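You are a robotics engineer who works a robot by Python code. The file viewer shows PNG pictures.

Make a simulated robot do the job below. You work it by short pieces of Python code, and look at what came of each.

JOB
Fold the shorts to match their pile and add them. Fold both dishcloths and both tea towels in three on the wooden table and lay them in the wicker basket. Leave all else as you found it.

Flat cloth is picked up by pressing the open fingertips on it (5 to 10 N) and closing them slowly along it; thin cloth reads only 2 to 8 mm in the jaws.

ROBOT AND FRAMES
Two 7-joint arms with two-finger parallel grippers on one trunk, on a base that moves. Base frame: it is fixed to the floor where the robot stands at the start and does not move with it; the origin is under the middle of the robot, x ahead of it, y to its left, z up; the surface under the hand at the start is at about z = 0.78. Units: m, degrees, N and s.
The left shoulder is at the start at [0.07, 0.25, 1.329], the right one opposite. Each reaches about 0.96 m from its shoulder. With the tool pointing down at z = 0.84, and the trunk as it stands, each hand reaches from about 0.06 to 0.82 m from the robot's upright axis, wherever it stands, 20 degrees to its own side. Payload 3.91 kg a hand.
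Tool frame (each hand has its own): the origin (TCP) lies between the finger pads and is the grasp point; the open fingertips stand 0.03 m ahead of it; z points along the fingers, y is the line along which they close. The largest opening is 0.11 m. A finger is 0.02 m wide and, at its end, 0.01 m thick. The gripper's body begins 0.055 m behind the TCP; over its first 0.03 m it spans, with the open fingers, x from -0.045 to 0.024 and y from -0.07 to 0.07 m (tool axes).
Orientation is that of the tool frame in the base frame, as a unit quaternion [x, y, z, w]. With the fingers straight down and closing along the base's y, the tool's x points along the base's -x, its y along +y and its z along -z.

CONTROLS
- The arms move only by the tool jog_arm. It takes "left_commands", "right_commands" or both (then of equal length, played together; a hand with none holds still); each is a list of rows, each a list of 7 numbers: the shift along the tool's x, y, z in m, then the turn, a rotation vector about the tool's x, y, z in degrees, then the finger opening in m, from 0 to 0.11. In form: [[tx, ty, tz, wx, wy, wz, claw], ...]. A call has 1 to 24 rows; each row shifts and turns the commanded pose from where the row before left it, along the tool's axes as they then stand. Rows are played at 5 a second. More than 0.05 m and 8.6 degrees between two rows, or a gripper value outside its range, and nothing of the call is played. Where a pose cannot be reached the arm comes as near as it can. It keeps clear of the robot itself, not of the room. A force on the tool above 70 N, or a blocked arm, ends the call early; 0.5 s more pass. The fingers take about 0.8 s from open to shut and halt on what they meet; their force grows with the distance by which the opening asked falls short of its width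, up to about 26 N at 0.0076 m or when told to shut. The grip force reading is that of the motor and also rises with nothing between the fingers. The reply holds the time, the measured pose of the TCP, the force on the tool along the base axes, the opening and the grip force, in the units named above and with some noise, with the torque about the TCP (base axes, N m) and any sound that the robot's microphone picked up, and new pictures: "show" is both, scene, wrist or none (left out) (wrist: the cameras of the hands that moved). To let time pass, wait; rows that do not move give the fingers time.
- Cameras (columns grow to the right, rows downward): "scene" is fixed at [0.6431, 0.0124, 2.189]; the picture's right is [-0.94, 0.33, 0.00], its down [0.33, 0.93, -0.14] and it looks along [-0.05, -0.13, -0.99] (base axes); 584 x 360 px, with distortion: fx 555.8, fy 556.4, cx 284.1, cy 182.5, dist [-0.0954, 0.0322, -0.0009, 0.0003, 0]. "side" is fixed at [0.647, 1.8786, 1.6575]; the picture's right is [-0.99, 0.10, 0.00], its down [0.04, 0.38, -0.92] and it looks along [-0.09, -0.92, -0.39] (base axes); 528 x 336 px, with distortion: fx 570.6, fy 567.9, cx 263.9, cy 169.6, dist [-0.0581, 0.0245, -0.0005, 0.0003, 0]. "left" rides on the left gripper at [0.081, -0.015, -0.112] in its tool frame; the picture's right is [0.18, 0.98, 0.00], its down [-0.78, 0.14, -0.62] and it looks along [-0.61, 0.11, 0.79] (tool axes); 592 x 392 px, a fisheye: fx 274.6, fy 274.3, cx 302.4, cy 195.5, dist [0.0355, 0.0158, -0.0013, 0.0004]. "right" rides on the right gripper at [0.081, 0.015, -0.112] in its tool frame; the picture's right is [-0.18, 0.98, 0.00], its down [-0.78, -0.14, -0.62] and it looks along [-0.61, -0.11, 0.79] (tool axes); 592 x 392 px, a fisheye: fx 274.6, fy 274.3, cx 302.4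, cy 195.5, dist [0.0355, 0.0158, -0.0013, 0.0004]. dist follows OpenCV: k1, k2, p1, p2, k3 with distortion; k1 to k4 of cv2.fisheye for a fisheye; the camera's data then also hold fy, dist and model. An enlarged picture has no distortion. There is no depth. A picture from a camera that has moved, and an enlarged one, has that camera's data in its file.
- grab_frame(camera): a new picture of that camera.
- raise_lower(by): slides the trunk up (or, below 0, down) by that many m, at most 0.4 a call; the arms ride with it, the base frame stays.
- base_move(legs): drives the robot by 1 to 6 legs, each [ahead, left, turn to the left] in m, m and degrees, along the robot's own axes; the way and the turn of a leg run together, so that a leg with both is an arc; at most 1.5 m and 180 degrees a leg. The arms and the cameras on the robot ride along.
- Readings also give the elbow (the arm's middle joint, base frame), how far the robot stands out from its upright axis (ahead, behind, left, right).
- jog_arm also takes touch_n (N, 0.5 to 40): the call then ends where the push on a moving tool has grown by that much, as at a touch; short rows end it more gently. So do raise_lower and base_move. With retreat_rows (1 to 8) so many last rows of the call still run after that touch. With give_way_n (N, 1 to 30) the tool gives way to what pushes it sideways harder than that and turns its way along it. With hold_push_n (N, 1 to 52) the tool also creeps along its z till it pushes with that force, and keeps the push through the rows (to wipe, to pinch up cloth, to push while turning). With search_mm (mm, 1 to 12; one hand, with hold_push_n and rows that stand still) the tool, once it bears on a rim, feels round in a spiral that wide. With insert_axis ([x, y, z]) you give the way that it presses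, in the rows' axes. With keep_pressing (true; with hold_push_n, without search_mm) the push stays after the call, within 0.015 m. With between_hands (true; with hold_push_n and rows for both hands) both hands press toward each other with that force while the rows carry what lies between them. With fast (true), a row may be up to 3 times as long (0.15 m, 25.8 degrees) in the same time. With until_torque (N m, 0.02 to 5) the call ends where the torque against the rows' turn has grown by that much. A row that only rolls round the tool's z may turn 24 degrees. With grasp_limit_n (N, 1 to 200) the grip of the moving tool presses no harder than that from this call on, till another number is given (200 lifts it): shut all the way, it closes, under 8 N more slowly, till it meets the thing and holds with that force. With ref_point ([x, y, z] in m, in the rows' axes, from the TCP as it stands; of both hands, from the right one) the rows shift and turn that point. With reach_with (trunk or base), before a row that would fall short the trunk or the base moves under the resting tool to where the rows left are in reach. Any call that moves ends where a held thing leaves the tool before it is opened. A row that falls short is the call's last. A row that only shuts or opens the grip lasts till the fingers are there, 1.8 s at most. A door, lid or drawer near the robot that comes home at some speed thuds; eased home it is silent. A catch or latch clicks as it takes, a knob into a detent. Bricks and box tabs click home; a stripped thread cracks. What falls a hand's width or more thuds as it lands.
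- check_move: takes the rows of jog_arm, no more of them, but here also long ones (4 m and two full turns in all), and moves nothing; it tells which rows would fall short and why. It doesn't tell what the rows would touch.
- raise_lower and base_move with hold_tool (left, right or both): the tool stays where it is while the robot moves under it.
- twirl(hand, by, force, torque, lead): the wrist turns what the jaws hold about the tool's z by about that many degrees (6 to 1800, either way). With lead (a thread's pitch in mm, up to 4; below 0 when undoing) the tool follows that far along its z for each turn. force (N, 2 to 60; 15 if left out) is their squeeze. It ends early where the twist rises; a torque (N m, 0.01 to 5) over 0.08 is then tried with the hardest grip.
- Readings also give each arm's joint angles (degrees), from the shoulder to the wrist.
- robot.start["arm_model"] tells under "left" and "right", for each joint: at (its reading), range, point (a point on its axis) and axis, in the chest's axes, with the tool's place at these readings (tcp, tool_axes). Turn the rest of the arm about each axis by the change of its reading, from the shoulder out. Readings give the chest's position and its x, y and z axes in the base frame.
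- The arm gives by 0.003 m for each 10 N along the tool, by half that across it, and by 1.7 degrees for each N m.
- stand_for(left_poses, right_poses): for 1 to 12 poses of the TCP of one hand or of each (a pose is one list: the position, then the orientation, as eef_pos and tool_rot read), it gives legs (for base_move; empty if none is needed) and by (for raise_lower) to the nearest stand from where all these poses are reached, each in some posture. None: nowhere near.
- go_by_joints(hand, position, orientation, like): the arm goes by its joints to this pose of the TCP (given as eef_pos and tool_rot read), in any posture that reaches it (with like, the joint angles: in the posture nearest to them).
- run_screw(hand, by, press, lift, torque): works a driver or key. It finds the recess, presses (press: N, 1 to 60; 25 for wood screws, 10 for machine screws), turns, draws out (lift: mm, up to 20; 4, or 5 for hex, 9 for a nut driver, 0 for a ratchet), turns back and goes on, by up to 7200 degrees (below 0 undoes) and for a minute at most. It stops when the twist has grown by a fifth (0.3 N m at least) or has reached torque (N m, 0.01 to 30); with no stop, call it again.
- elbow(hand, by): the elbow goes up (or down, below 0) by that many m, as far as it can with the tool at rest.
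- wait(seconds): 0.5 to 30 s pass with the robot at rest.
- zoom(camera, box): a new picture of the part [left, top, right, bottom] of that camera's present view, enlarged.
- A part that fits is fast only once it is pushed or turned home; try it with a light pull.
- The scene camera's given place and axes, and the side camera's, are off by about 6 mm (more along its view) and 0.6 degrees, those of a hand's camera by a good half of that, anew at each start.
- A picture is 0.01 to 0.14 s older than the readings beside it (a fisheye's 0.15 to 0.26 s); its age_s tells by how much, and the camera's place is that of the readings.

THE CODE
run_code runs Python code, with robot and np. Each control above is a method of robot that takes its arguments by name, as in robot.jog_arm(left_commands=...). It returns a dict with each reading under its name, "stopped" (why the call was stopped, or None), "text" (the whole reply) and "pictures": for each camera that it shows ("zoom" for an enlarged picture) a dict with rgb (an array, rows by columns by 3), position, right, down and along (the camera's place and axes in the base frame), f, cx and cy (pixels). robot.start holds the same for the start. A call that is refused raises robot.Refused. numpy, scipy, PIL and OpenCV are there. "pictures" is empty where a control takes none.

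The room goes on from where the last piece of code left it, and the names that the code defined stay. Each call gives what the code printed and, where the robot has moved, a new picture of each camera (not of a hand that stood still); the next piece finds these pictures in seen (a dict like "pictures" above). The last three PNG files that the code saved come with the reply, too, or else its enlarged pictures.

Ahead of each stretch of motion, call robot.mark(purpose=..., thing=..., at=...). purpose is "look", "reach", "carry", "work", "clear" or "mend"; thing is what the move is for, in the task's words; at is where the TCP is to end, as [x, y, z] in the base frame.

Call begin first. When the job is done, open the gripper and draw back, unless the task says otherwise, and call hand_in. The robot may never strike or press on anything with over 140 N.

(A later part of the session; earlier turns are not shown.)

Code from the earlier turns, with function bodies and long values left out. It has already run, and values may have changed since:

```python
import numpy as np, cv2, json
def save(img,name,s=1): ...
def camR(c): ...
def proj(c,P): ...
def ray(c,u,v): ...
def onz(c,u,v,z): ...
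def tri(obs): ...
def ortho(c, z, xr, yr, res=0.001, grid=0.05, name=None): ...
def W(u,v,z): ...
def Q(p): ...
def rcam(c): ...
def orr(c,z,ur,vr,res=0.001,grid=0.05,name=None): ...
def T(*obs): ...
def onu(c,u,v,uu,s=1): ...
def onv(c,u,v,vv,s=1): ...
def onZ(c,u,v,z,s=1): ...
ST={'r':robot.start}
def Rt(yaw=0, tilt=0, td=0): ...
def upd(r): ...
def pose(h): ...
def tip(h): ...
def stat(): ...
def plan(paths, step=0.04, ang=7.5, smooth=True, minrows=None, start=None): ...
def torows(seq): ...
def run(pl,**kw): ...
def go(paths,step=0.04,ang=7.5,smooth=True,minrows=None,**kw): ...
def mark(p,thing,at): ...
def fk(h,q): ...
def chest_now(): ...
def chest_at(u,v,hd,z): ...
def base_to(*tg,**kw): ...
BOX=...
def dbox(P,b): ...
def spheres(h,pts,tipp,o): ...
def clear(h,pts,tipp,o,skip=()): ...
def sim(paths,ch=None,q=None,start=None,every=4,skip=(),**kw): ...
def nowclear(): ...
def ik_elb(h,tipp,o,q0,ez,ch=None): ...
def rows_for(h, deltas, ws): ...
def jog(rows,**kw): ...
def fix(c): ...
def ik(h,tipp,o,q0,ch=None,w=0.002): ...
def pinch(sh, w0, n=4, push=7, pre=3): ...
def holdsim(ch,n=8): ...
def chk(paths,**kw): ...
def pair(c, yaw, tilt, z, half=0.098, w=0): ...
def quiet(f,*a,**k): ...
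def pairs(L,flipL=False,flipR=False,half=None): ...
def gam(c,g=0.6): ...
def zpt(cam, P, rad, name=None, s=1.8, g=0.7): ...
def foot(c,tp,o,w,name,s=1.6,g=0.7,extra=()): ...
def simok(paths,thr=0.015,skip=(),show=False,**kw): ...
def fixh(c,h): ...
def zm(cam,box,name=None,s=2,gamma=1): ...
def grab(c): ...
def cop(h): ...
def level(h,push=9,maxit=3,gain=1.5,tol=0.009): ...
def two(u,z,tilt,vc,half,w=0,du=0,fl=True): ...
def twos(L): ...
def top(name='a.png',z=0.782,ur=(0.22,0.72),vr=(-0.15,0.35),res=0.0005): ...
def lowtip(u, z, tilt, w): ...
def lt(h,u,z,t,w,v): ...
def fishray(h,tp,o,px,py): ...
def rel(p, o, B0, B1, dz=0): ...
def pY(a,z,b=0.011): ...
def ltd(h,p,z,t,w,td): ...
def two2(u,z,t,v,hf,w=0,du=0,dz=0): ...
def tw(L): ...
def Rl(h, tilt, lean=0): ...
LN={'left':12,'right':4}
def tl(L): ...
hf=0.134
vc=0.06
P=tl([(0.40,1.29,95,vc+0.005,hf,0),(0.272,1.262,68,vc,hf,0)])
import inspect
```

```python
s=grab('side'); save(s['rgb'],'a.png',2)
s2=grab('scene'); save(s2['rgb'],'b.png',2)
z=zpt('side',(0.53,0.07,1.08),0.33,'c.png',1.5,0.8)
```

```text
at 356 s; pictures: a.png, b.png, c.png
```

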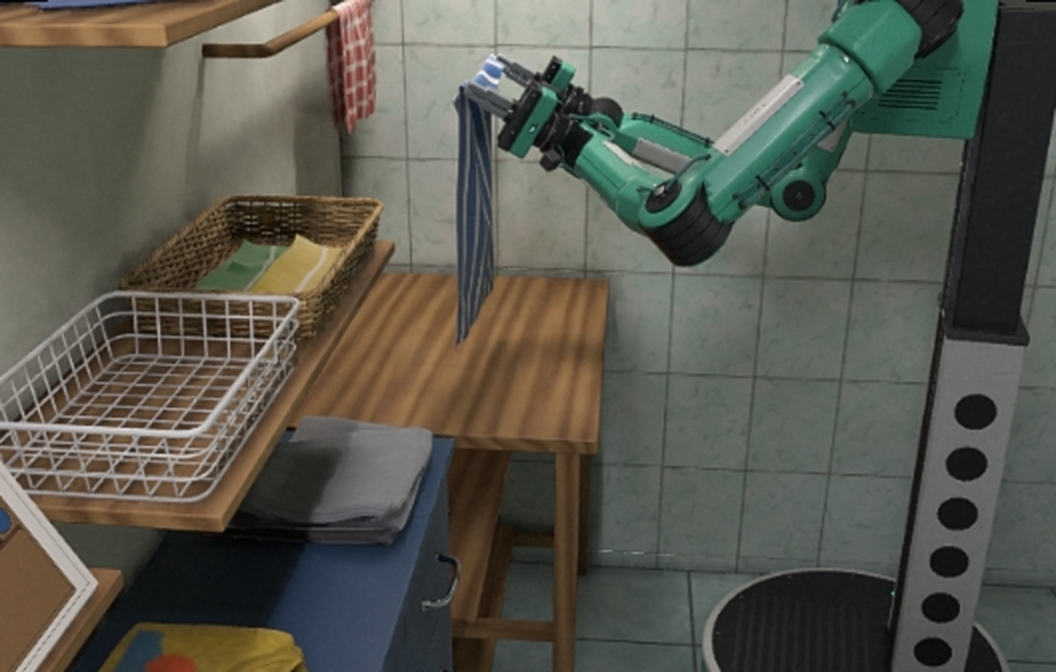

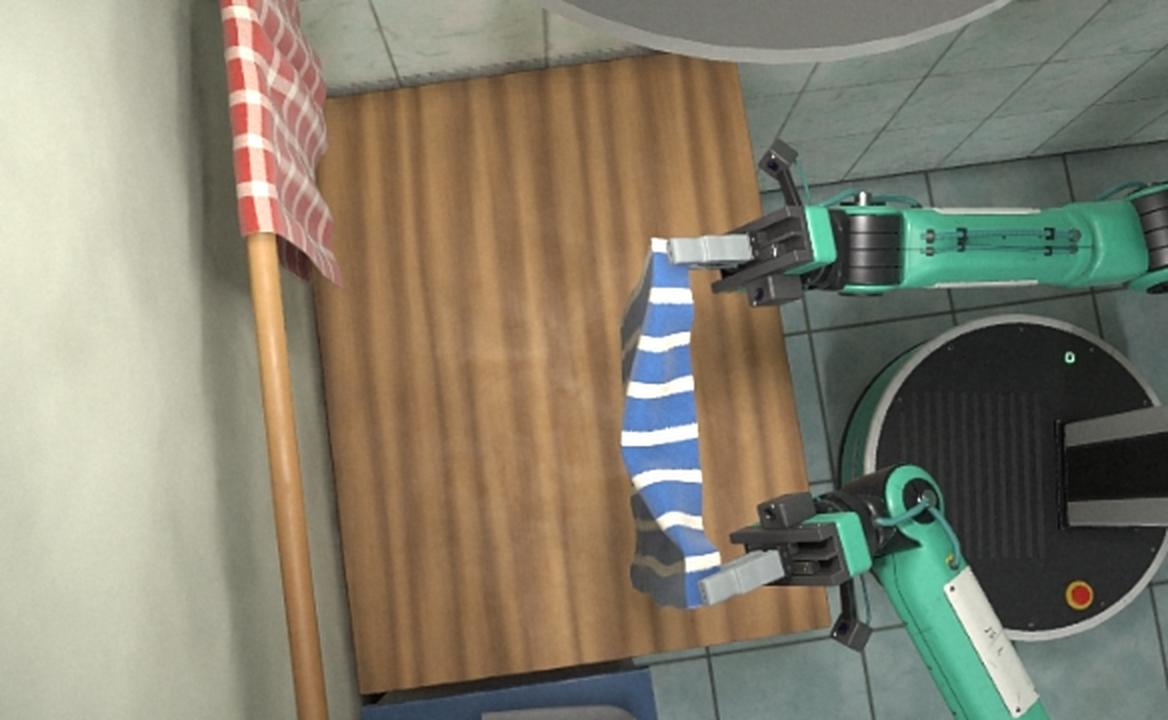

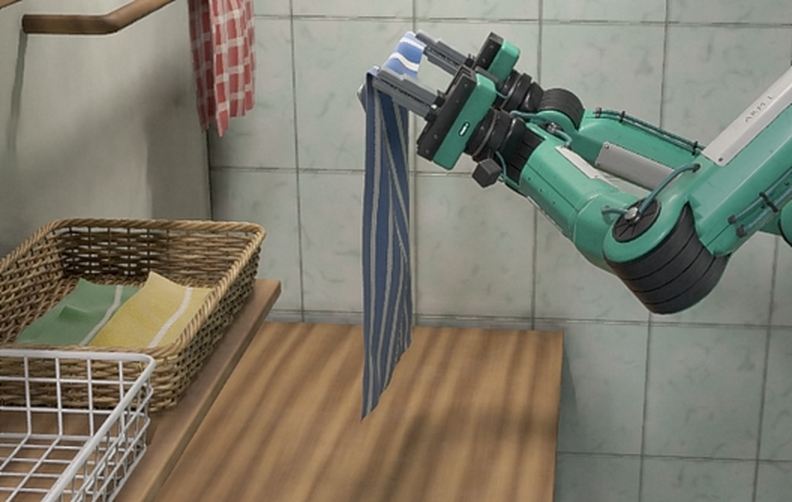

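```python
BOX['towels']=((0.775,0.85),(-0.39,-0.09),(1.17,1.42))
vc=0.06; hf=0.136
for endz,endt,mz,mt in [(1.22,68,1.275,75),(1.22,60,1.275,68),(1.20,68,1.272,80)]:
    P=tl([(0.41,1.305,98,vc+0.005,hf,0),(0.30,mz,mt,vc,hf,0),(0.274,endz,endt,vc,hf,0)])
    print(endz,endt,simok(P,step=0.025))
```

```text
left worst (0.184, 'baskets', 'body', 0) | right worst (0.191, 'swall', 'elbow', 12)
1.22 68 True
left worst (0.184, 'baskets', 'body', 0) | right worst (0.186, 'swall', 'elbow', 12)
1.22 60 True
left worst (0.184, 'baskets', 'body', 0) | right worst (0.194, 'swall', 'elbow', 14)
1.2 68 True
at 356 s; pictures: scene, side
```

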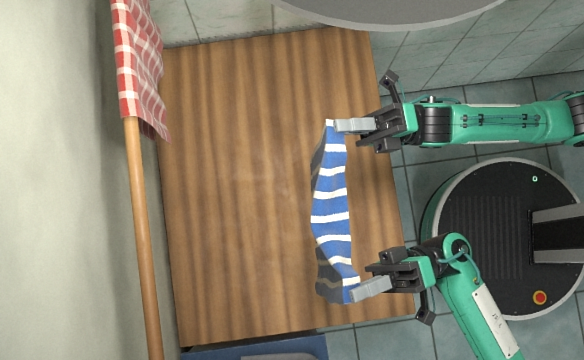

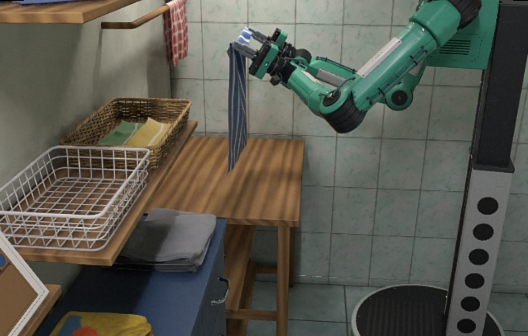

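```python
P=tl([(0.41,1.312,98,vc+0.005,hf,0),(0.295,1.285,72,vc,hf,0),(0.262,1.235,62,vc,hf,0)])
ok=simok(P,step=0.025)
if not ok:
    P=tl([(0.41,1.312,98,vc+0.005,hf,0),(0.30,1.28,72,vc,hf,0),(0.268,1.225,60,vc,hf,0)]); ok=simok(P,step=0.025)
if ok:
    mark('carry','blue striped tea towel',(0.26,vc,1.24)); go(P,step=0.025); stat()
    zpt('side',(0.3,0.07,1.0),0.33,'c.png',1.5,0.8)
```

```text
left worst (0.184, 'baskets', 'body', 0) | right worst (0.19, 'swall', 'elbow', 10)
right hand would fall short: row 11 (row 11: joint 4 at its end (1 is at the shoulder); short by 0.012 m and 2.0 degrees; the last pose is in reach with the trunk moved by -0.35 m; with reach_with the robot looks for a place from which the rows are in reach)
NOT OK
l 0 [0.53 0.21 1.33] e0.000 elb [0.19 0.51 1.22] [ 43  23 -67  94 -72 -80  10] (0.184, 'baskets', 'body')
l 3 [0.46 0.2  1.32] e0.000 elb [0.17 0.52 1.2 ] [ 37  24 -66 110 -62 -87  -7] (0.263, 'baskets', 'body')
l 6 [0.39 0.2  1.31] e0.000 elb [0.14 0.5  1.18] [ 33  21 -66 122 -54 -98 -22] (0.347, 'baskets', 'body')
l 9 [0.31 0.2  1.29] e0.000 elb [0.11 0.46 1.14] [  26   15  -64  132  -51 -110  -35] (0.377, 'table', 'elbow')
l 12 [0.27 0.2  1.26] e0.000 elb [0.04 0.44 1.11] [  16    9  -60  135  -51 -112  -43] (0.377, 'table', 'elbow')
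l 13 [0.26 0.2  1.24] e0.000 elb [0.02 0.43 1.1 ] [  13    8  -59  134  -51 -110  -44] (0.387, 'table', 'elbow')
left worst (0.184, 'baskets', 'body', 0)
r 0 [ 0.52 -0.06  1.33] e0.000 elb [-0.03 -0.06  1.11] [ 15  -6  -7  94 -21  10 -74] (0.291, 'swall', 'cam')
r 3 [ 0.45 -0.07  1.32] e0.000 elb [-0.09 -0.13  1.1 ] [  8   5 -14 112 -15 -13 -70] (0.273, 'swall', 'elbow')
r 6 [ 0.39 -0.07  1.31] e0.000 elb [-0.13 -0.18  1.1 ] [  3  13 -17 127  -8 -35 -71] (0.222, 'swall', 'elbow')
r 9 [ 0.31 -0.08  1.29] e0.000 elb [-0.16 -0.2   1.11] [ -1  18 -16 141  -1 -58 -71] (0.195, 'swall', 'elbow')
r 12 [ 0.27 -0.08  1.26] e0.007 elb [-0.19 -0.18  1.1 ] [ -6  14 -14 144   3 -70 -77] (0.222, 'swall', 'elbow')
r 13 [ 0.26 -0.08  1.24] e0.005 elb [-0.2  -0.17  1.1 ] [ -8  13 -13 144   4 -71 -79] (0.232, 'swall', 'elbow')
right worst (0.19, 'swall', 'elbow', 10)

left worst (0.184, 'baskets', 'body', 0) | right worst (0.185, 'swall', 'elbow', 13)
t 359.5 stopped None base [-0.1887  0.17  ] -8.4 chest z 1.4891
left tip [0.2684 0.1964 1.2243] z [ 0.85  0.21 -0.49] x [-0.18  0.98  0.1 ] w 0.002 g 26.5 F [-1.5 -1.5 -0.1] elb [-0.056  0.396  1.09 ] [2.5, 1.3, -50.0, 133.5, -55.0, -100.1, -51.8]
right tip [ 0.269  -0.0751  1.2246] z [ 0.87  0.07 -0.49] x [ 0.06 -1.   -0.04] w 0.002 g 25.8 F [ 1.4  0.1 -0.2] elb [-0.191 -0.223  1.113] [-4.6, 21.0, -18.0, 143.3, 2.8, -72.2, -68.7]
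at 360 s; pictures: scene, right, left, side, c.png
```

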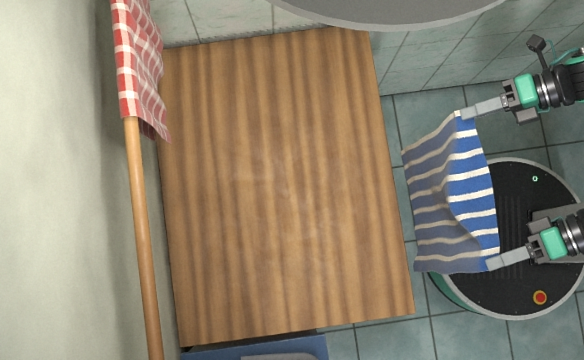

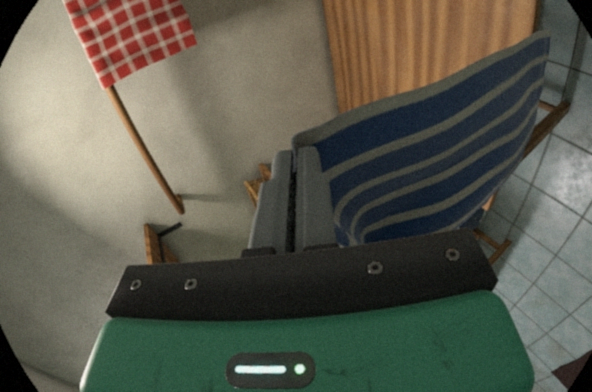

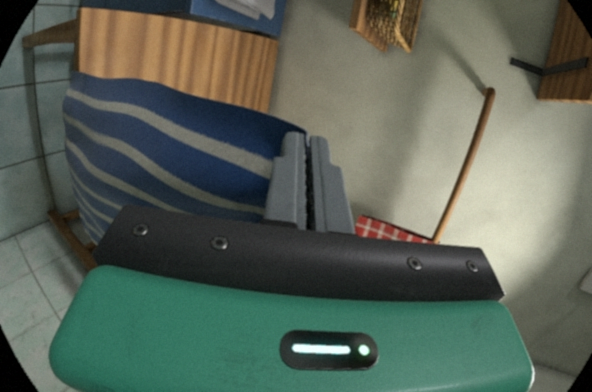

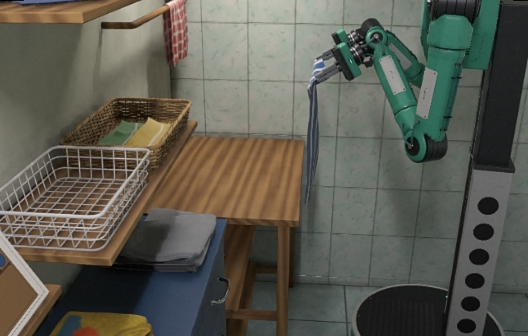

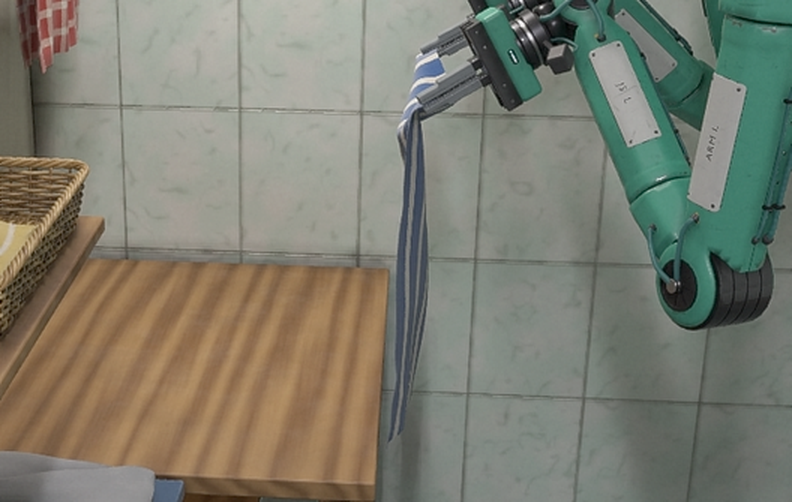

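```python
zs=zpt('scene',(0.27,0.06,0.95),0.24,'a.png',2,0.7)
zd=zpt('side',(0.28,0.07,1.0),0.30,'b.png',2,0.7)
print(zs['rgb'].shape, zd['rgb'].shape)
```

```text
(359, 584, 3) (335, 528, 3)
at 360 s; pictures: a.png, b.png
```

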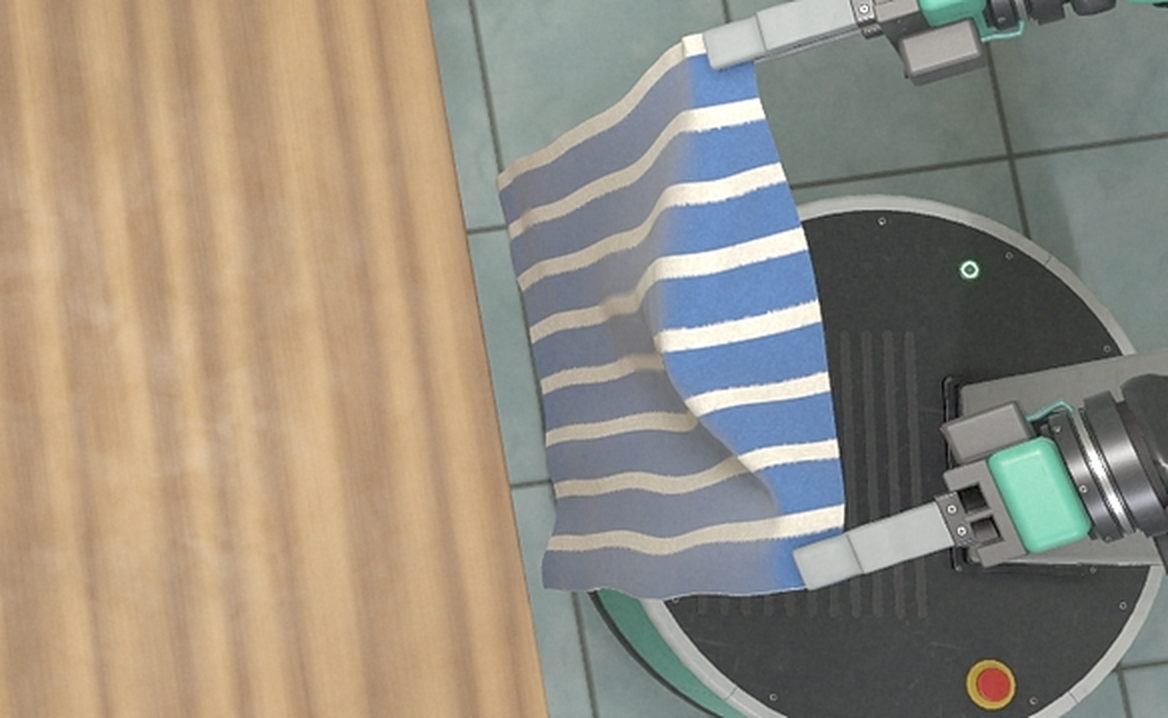

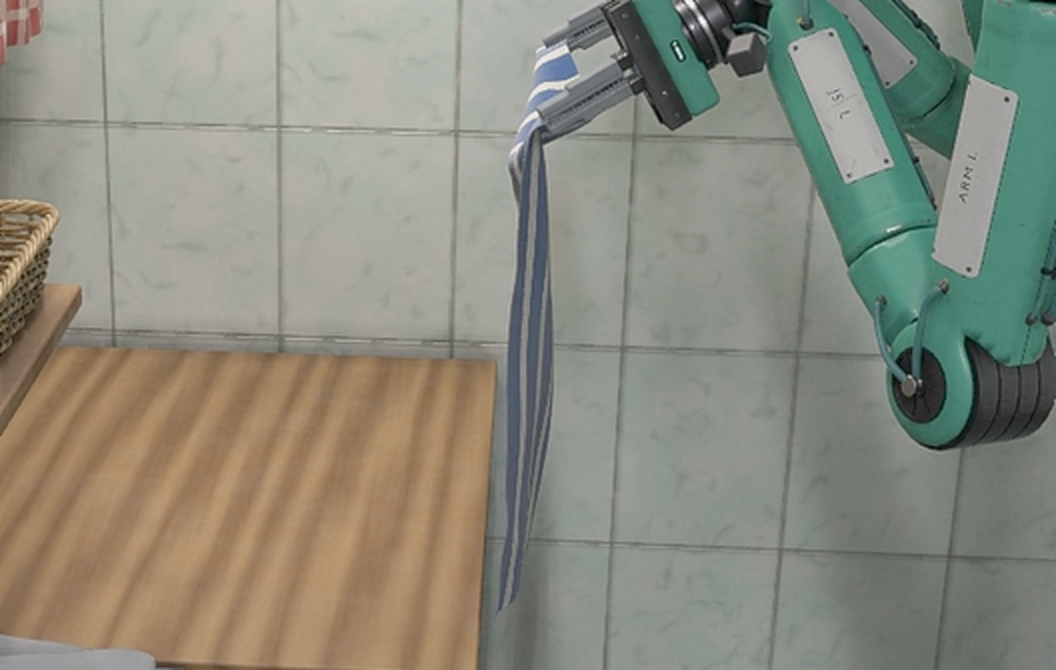

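```python
bl=T((zs,544,586,2),(zd,497,612,2)); print('bottom left',bl)
tlft=T((zs,800,568,2),(zd,538,122,2)); print('left tip',tlft)
print('BR',onZ(zs,498/2,176/2,bl[0][2]))
print('right corner top', T((zs,708,52,2),(zd,541,42,2)))
```

```text
bottom left (array([0.2995, 0.2072, 0.7912]), array([0.0002, 0.0002]))
left tip (array([0.2751, 0.1945, 1.2294]), array([0.004, 0.004]))
BR [ 0.2806 -0.0967  0.7912]
right corner top (array([ 0.2755, -0.0699,  1.2402]), array([0.0042, 0.0042]))
at 360 s; pictures: none, as the robot has not moved
```

```python
mark('carry','blue striped tea towel',(0.62,vc,0.925))
upd(robot.raise_lower(by=-0.18)); 
hf=0.1395
P=tl([(0.42,1.025,58,vc,0.138,0),(0.55,0.97,54,vc,hf,0),(0.625,0.925,50,vc,hf,0)])
if simok(P,step=0.025):
    go(P,step=0.025); stat()
    zs=top('a.png',0.782,(0.22,0.78),(-0.2,0.32),0.0006)
    zd=zpt('side',(0.45,0.07,0.85),0.24,'b.png',2,0.7)
```

```text
left worst (0.135, 'shelf', 'body', 16) | right worst (0.146, 'table', 'body', 17)
t 367.6 stopped None base [-0.1887  0.17  ] -8.4 chest z 1.3095
left tip [0.6267 0.1989 0.9241] z [ 0.75  0.21 -0.63] x [-0.16  0.98  0.13] w 0.002 g 25.4 F [-1.9 -1.3 -0.3] elb [0.152 0.35  0.992] [34.8, -1.7, -24.8, 72.1, -25.6, -70.1, -49.0]
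right tip [ 0.6256 -0.0812  0.9217] z [ 0.76  0.07 -0.64] x [ 0.05 -1.   -0.05] w 0.002 g 26.0 F [ 0.5 -0.   0.4] elb [ 0.093 -0.163  1.008] [38.2, 6.5, -24.2, 68.6, 13.6, -52.0, -78.7]
at 368 s; pictures: scene, right, left, side, a.png, b.png
```

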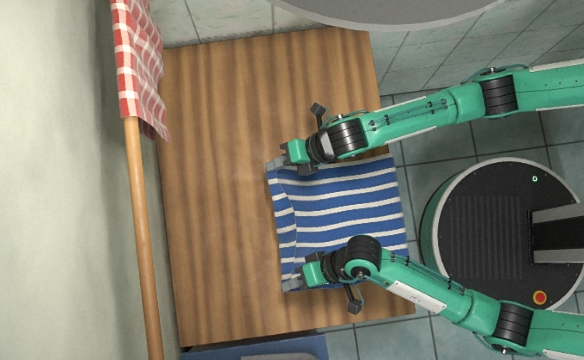

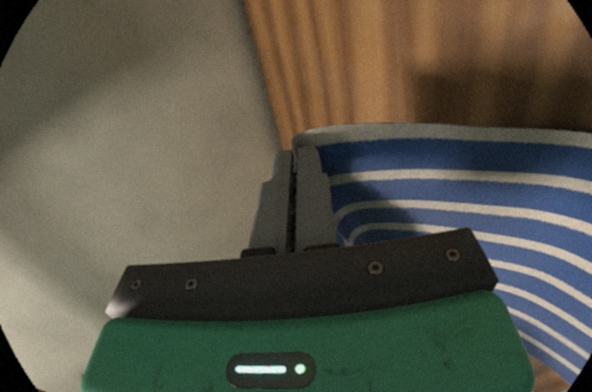

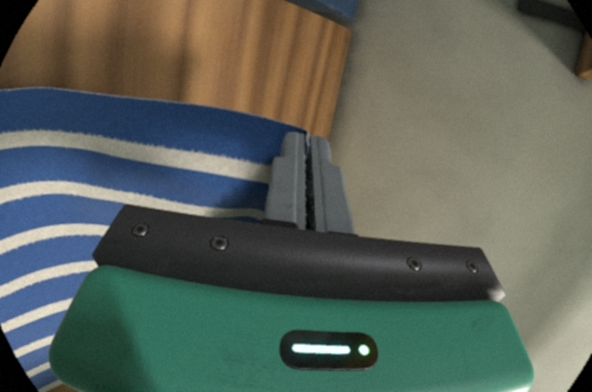

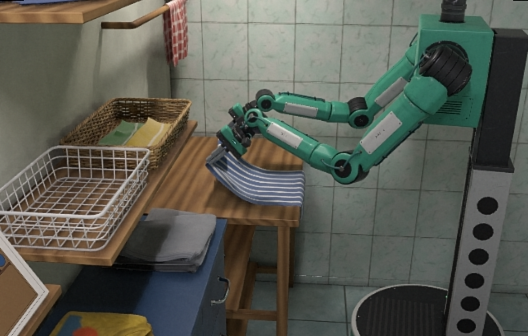

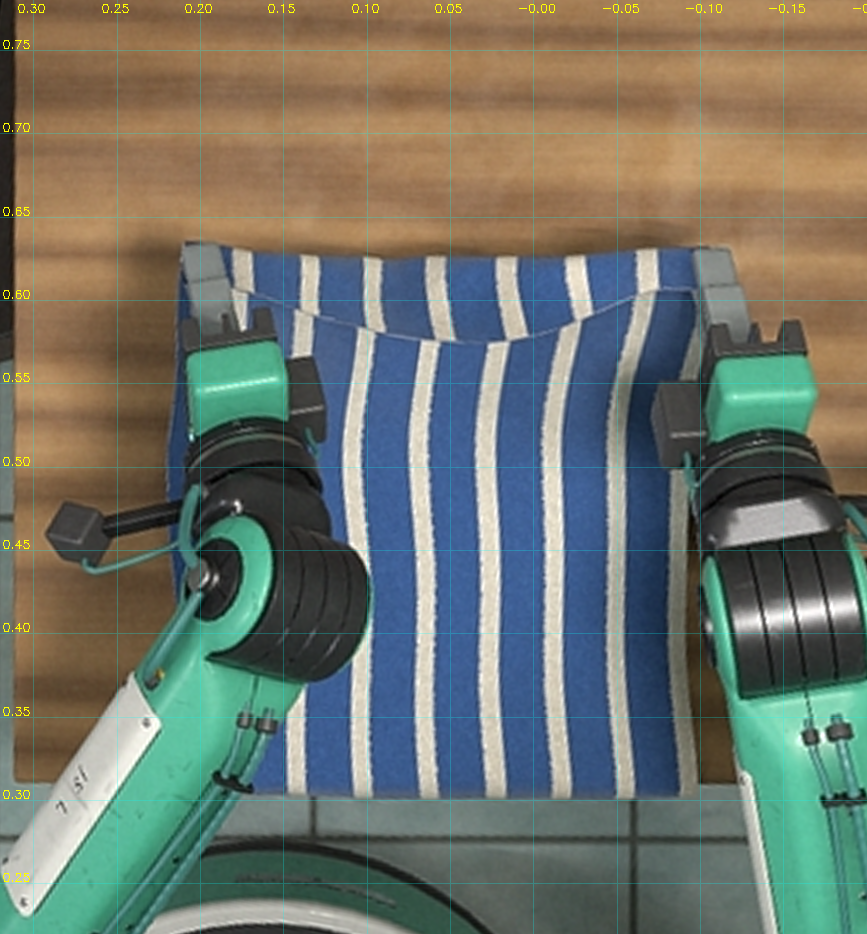

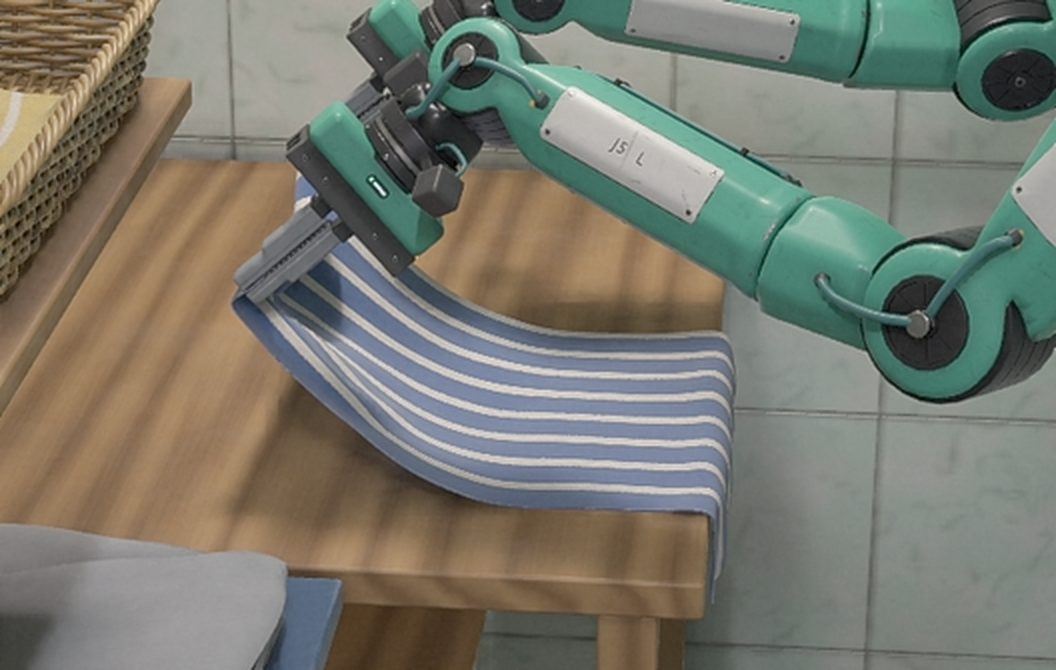

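```python
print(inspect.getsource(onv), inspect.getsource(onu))
print('corner',onv(zd,713,602,0.215,2),'edge',onv(zd,713,515,0.215,2))
z2=zpt('side',(0.30,0.06,0.76),0.1,'a.png',2,0.6)
print(rcam(z2)['position'])
z3=zpt('scene',(0.30,0.06,0.76),0.17,'b.png',2,0.6)
```

```text
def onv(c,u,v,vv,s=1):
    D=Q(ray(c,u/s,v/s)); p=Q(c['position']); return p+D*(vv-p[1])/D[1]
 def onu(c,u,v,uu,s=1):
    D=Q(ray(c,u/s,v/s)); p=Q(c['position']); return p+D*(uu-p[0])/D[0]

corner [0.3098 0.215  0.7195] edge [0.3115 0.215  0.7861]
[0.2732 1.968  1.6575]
at 368 s; pictures: a.png, b.png
```

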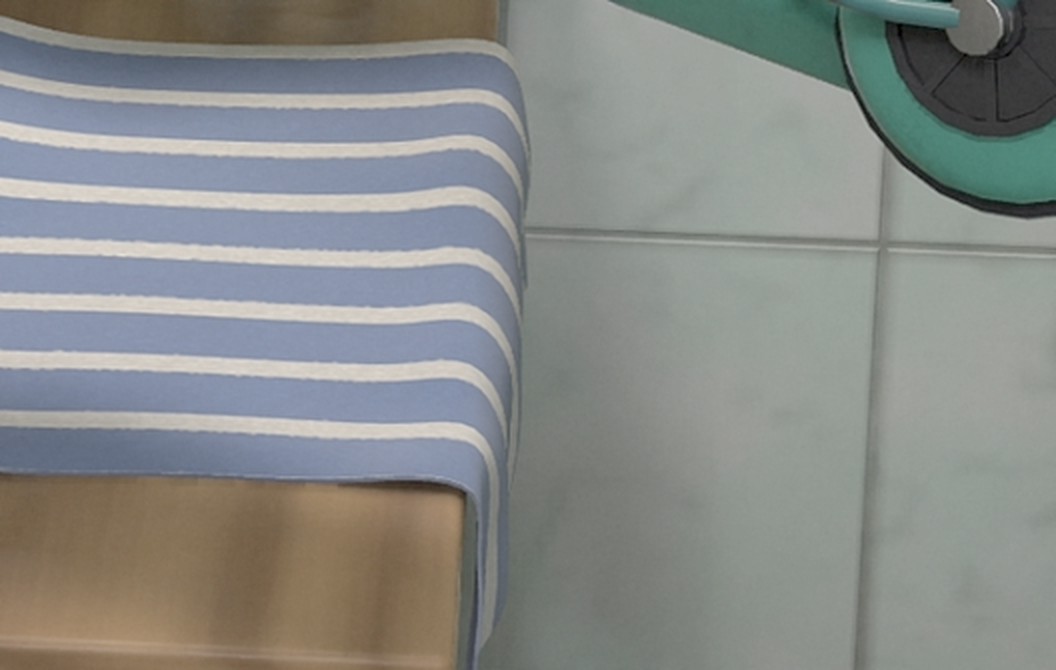

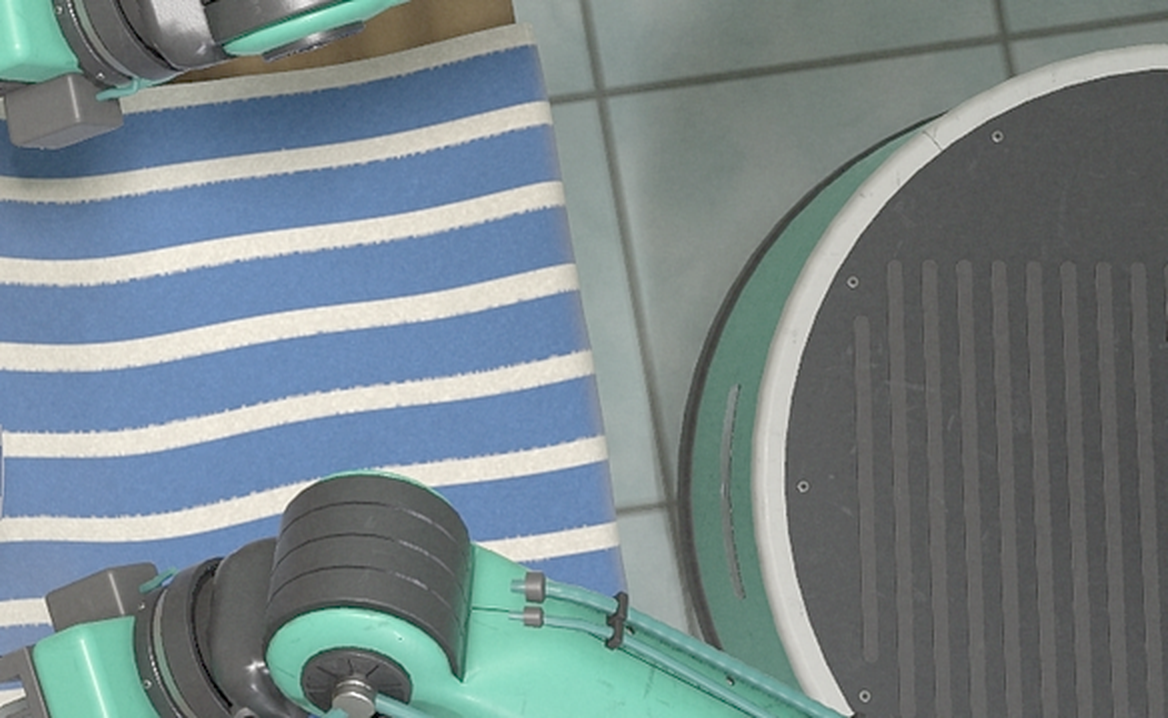

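```python
print(onv(z2,525,290,-0.098,2),onv(z2,500,42,-0.098,2))
P=tl([(0.660,0.918,49,vc,hf,0,-0.001)])
if simok(P,step=0.012):
    go(P,step=0.012); stat()
    zs=top('a.png',0.782,(0.22,0.78),(-0.2,0.32),0.0006)
    z2=zpt('side',(0.32,0.06,0.76),0.115,'b.png',2,0.6)
```

```text
[ 0.3039 -0.098   0.7031] [ 0.3142 -0.098   0.7895]
left worst (0.122, 'shelf', 'cam', 3) | right worst (0.141, 'table', 'body', 3)
t 370.0 stopped None base [-0.1887  0.17  ] -8.4 chest z 1.3095
left tip [0.6588 0.1988 0.9178] z [ 0.74  0.21 -0.64] x [-0.16  0.98  0.14] w 0.002 g 26.5 F [-1.7 -1.7 -0.1] elb [0.176 0.341 1.013] [39.5, -2.6, -24.1, 63.2, -24.6, -66.7, -48.6]
right tip [ 0.6605 -0.079   0.9182] z [ 0.75  0.07 -0.66] x [ 0.05 -1.   -0.05] w 0.002 g 25.8 F [ 0.9  0.1 -0.3] elb [ 0.127 -0.151  1.036] [44.2, 4.1, -24.7, 57.7, 15.2, -49.0, -80.4]
at 370 s; pictures: scene, right, left, side, a.png, b.png
```

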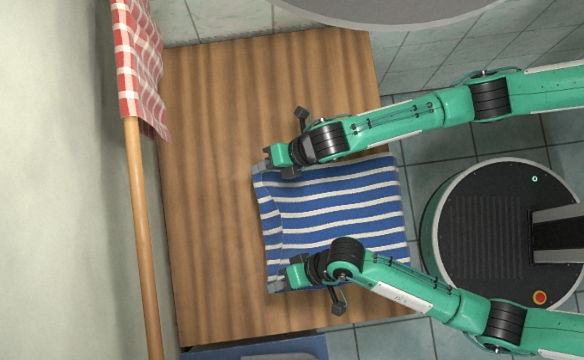

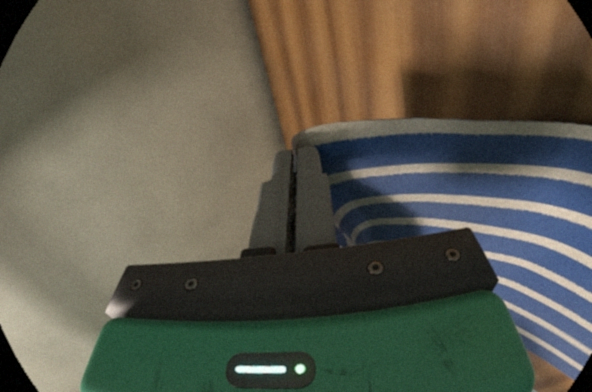

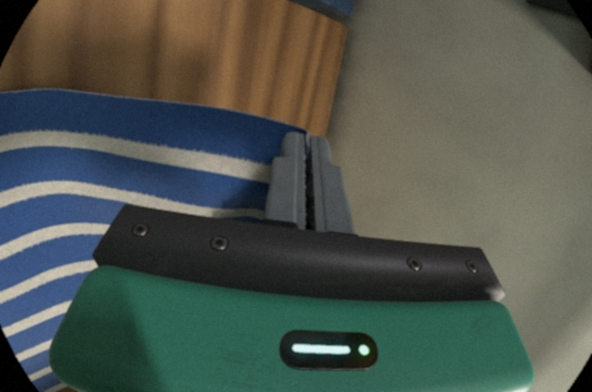

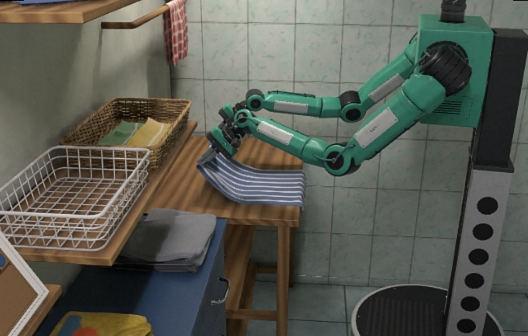

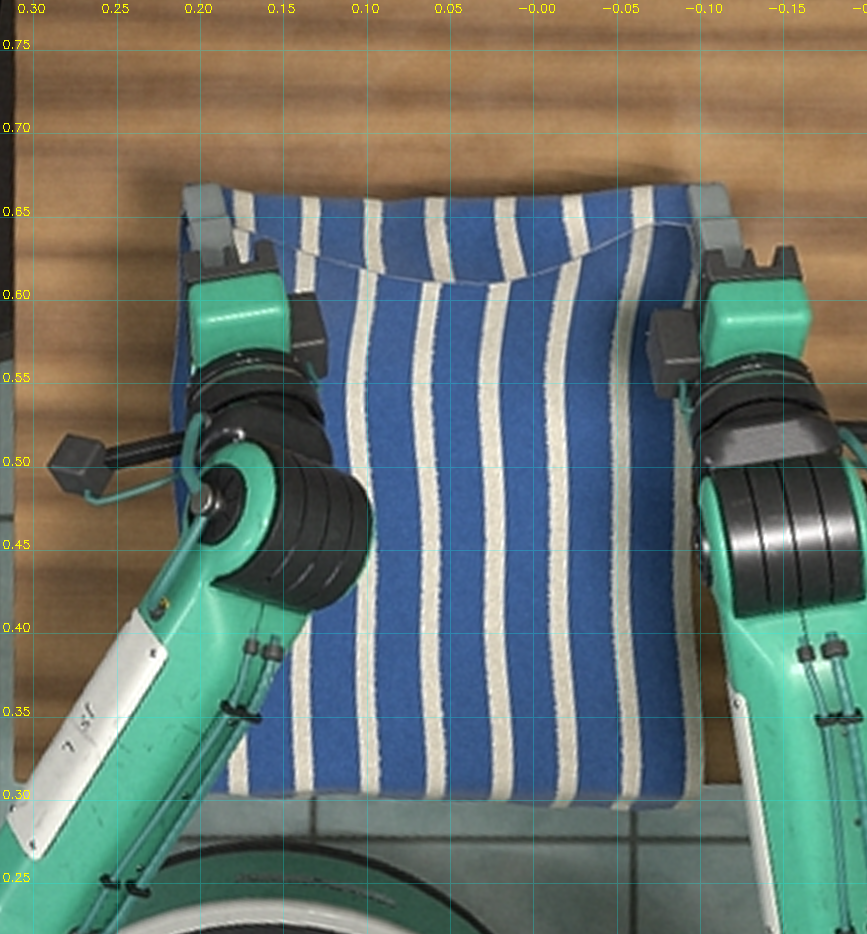

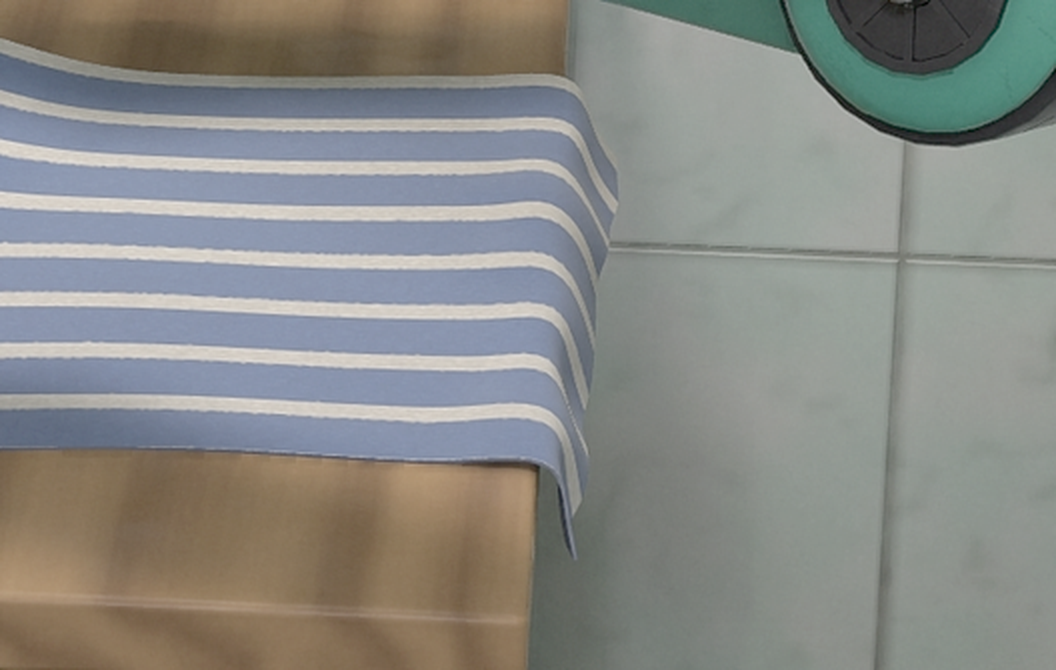

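```python
pts=[(246,290),(232,302),(262,340),(300,378),(350,422),(400,463),(450,490),(500,505),(600,509),(705,512),(713,530),(713,602)]
vs=[0.207,0.21,0.212,0.215,0.217,0.219,0.219,0.218,0.216,0.215,0.215,0.215]
P3=np.array([onv(zd,a,b,v,2) for (a,b),v in zip(pts,vs)]); print(np.round(P3,3)); print(np.linalg.norm(np.diff(P3,axis=0),axis=1).sum())
for a in [((538,463),(575,558),0.211),((568,77),(618,165),-0.1)]:
    print(onv(z2,*a[0],a[2],2),onv(z2,*a[1],a[2],2))
zl=zm('left',(230,90,380,230),'a.png',1.5,0.6); zr=zm('right',(230,100,380,240),'b.png',1.5,0.6)
zt=zpt('scene',(0.65,0.06,0.92),0.17,'c.png',2,0.7)
```

```text
[[0.628 0.207 0.935]
 [0.637 0.21  0.928]
 [0.618 0.212 0.902]
 [0.592 0.215 0.876]
 [0.558 0.217 0.846]
 [0.524 0.219 0.817]
 [0.49  0.219 0.799]
 [0.456 0.218 0.788]
 [0.388 0.216 0.788]
 [0.317 0.215 0.788]
 [0.311 0.215 0.775]
 [0.31  0.215 0.719]]
0.4547049557408289
[0.3142 0.211  0.7866] [0.3015 0.211  0.7532]
[ 0.3144 -0.1     0.7899] [ 0.2951 -0.1     0.7556]
at 370 s; pictures: a.png, b.png, c.png
```

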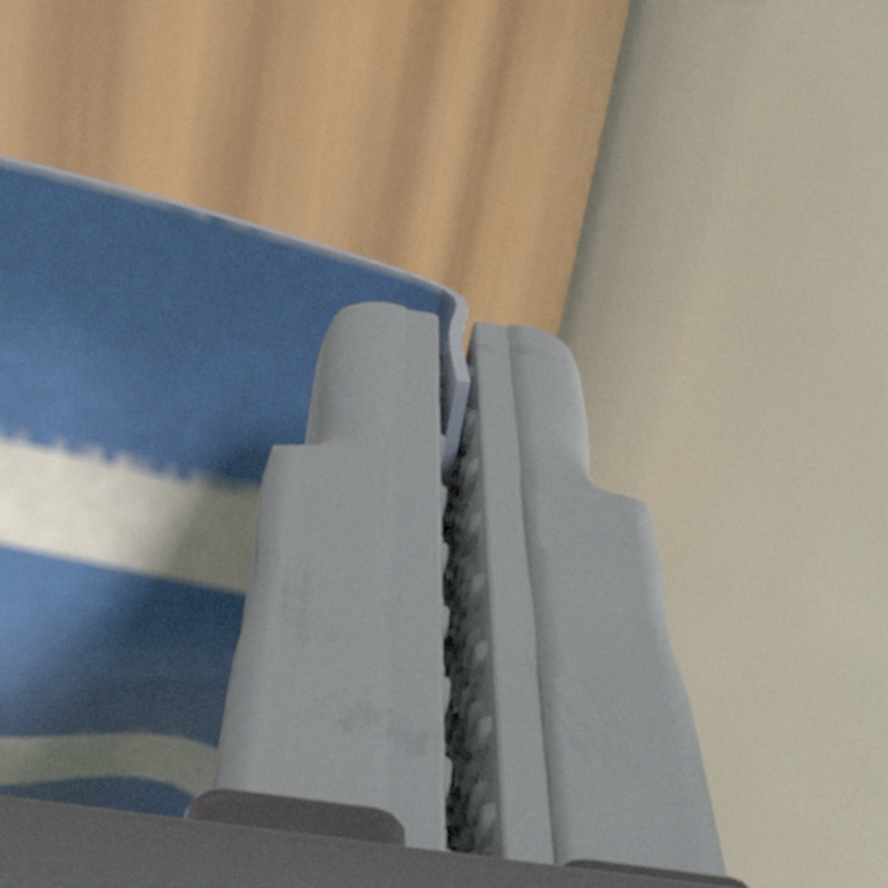

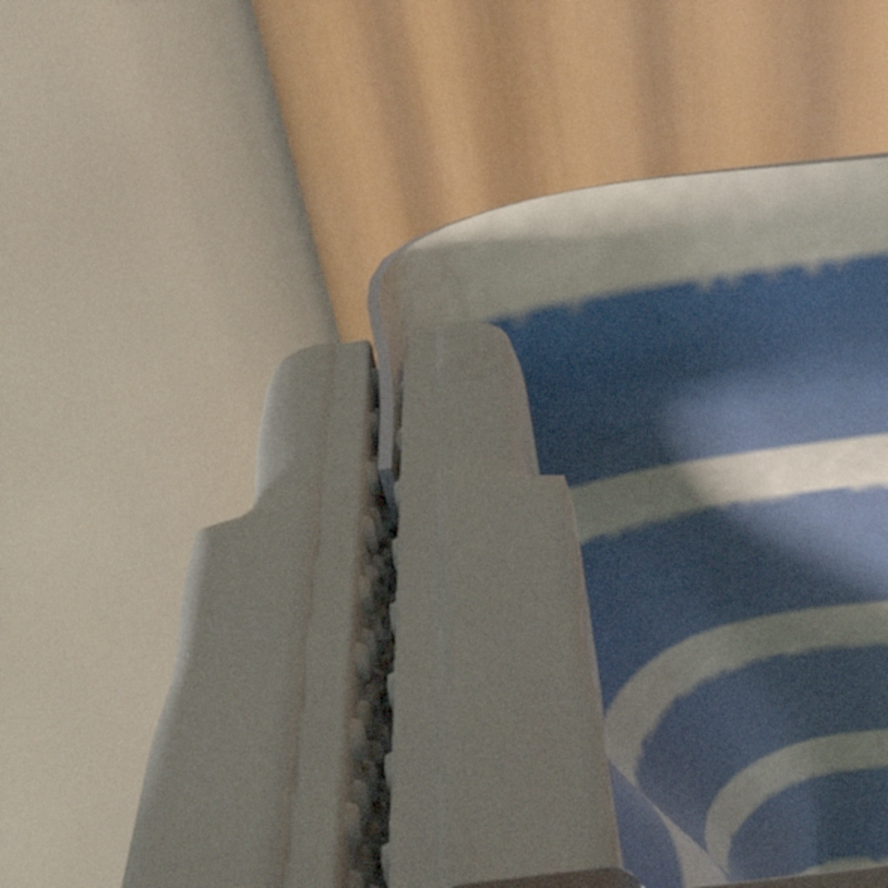

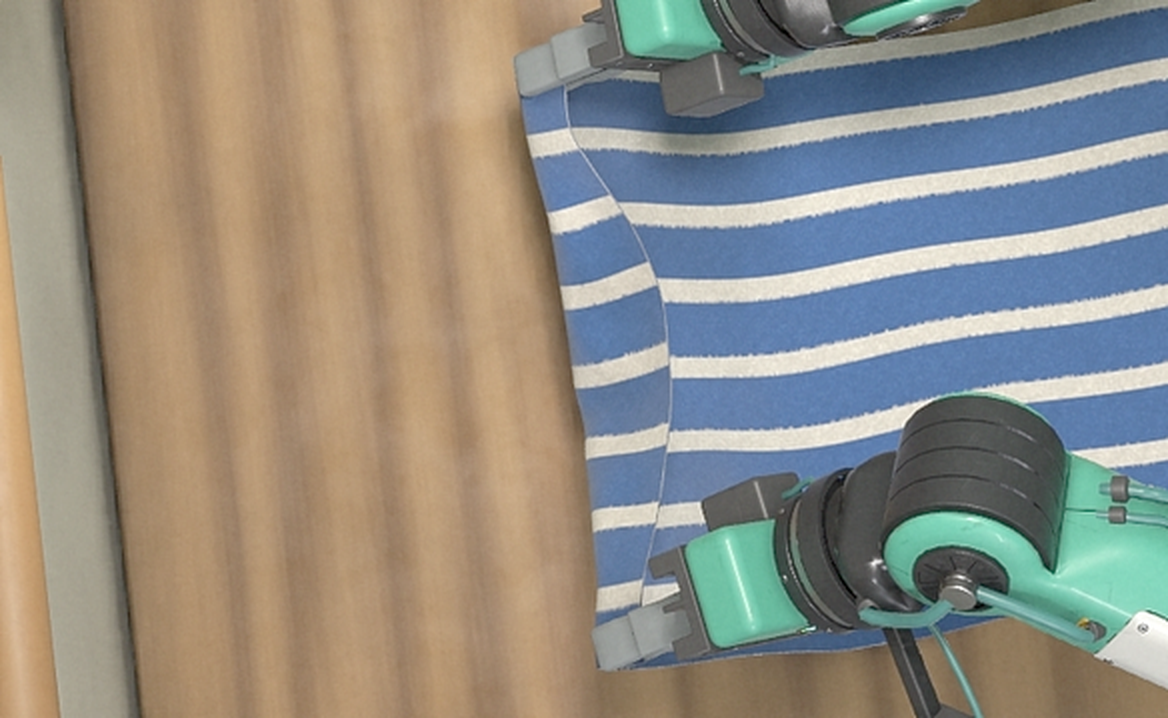

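```python
hf=0.1425
P=tl([(0.6715,0.9165,48,vc-0.001,hf,0,-0.002)])
if simok(P,step=0.007):
    go(P,step=0.007); stat()
    zs=top('a.png',0.782,(0.22,0.78),(-0.2,0.32),0.0006)
    z2=zpt('side',(0.32,0.06,0.76),0.115,'b.png',2,0.6)
```

```text
left worst (0.112, 'shelf', 'cam', 2) | right worst (0.141, 'table', 'body', 2)
t 371.3 stopped None base [-0.1887  0.17  ] -8.4 chest z 1.3095
left tip [0.6695 0.2019 0.9161] z [ 0.73  0.21 -0.65] x [-0.16  0.98  0.14] w 0.002 g 26.0 F [-1.7 -1.6 -0.3] elb [0.184 0.34  1.021] [41.1, -2.6, -23.5, 60.3, -23.6, -65.4, -48.8]
right tip [ 0.673  -0.0837  0.9173] z [ 0.74  0.07 -0.67] x [ 0.05 -1.   -0.04] w 0.002 g 25.6 F [1.2 0.  0. ] elb [ 0.138 -0.149  1.048] [46.7, 3.5, -24.9, 53.1, 16.1, -47.5, -81.7]
at 372 s; pictures: scene, right, left, side, a.png, b.png
```

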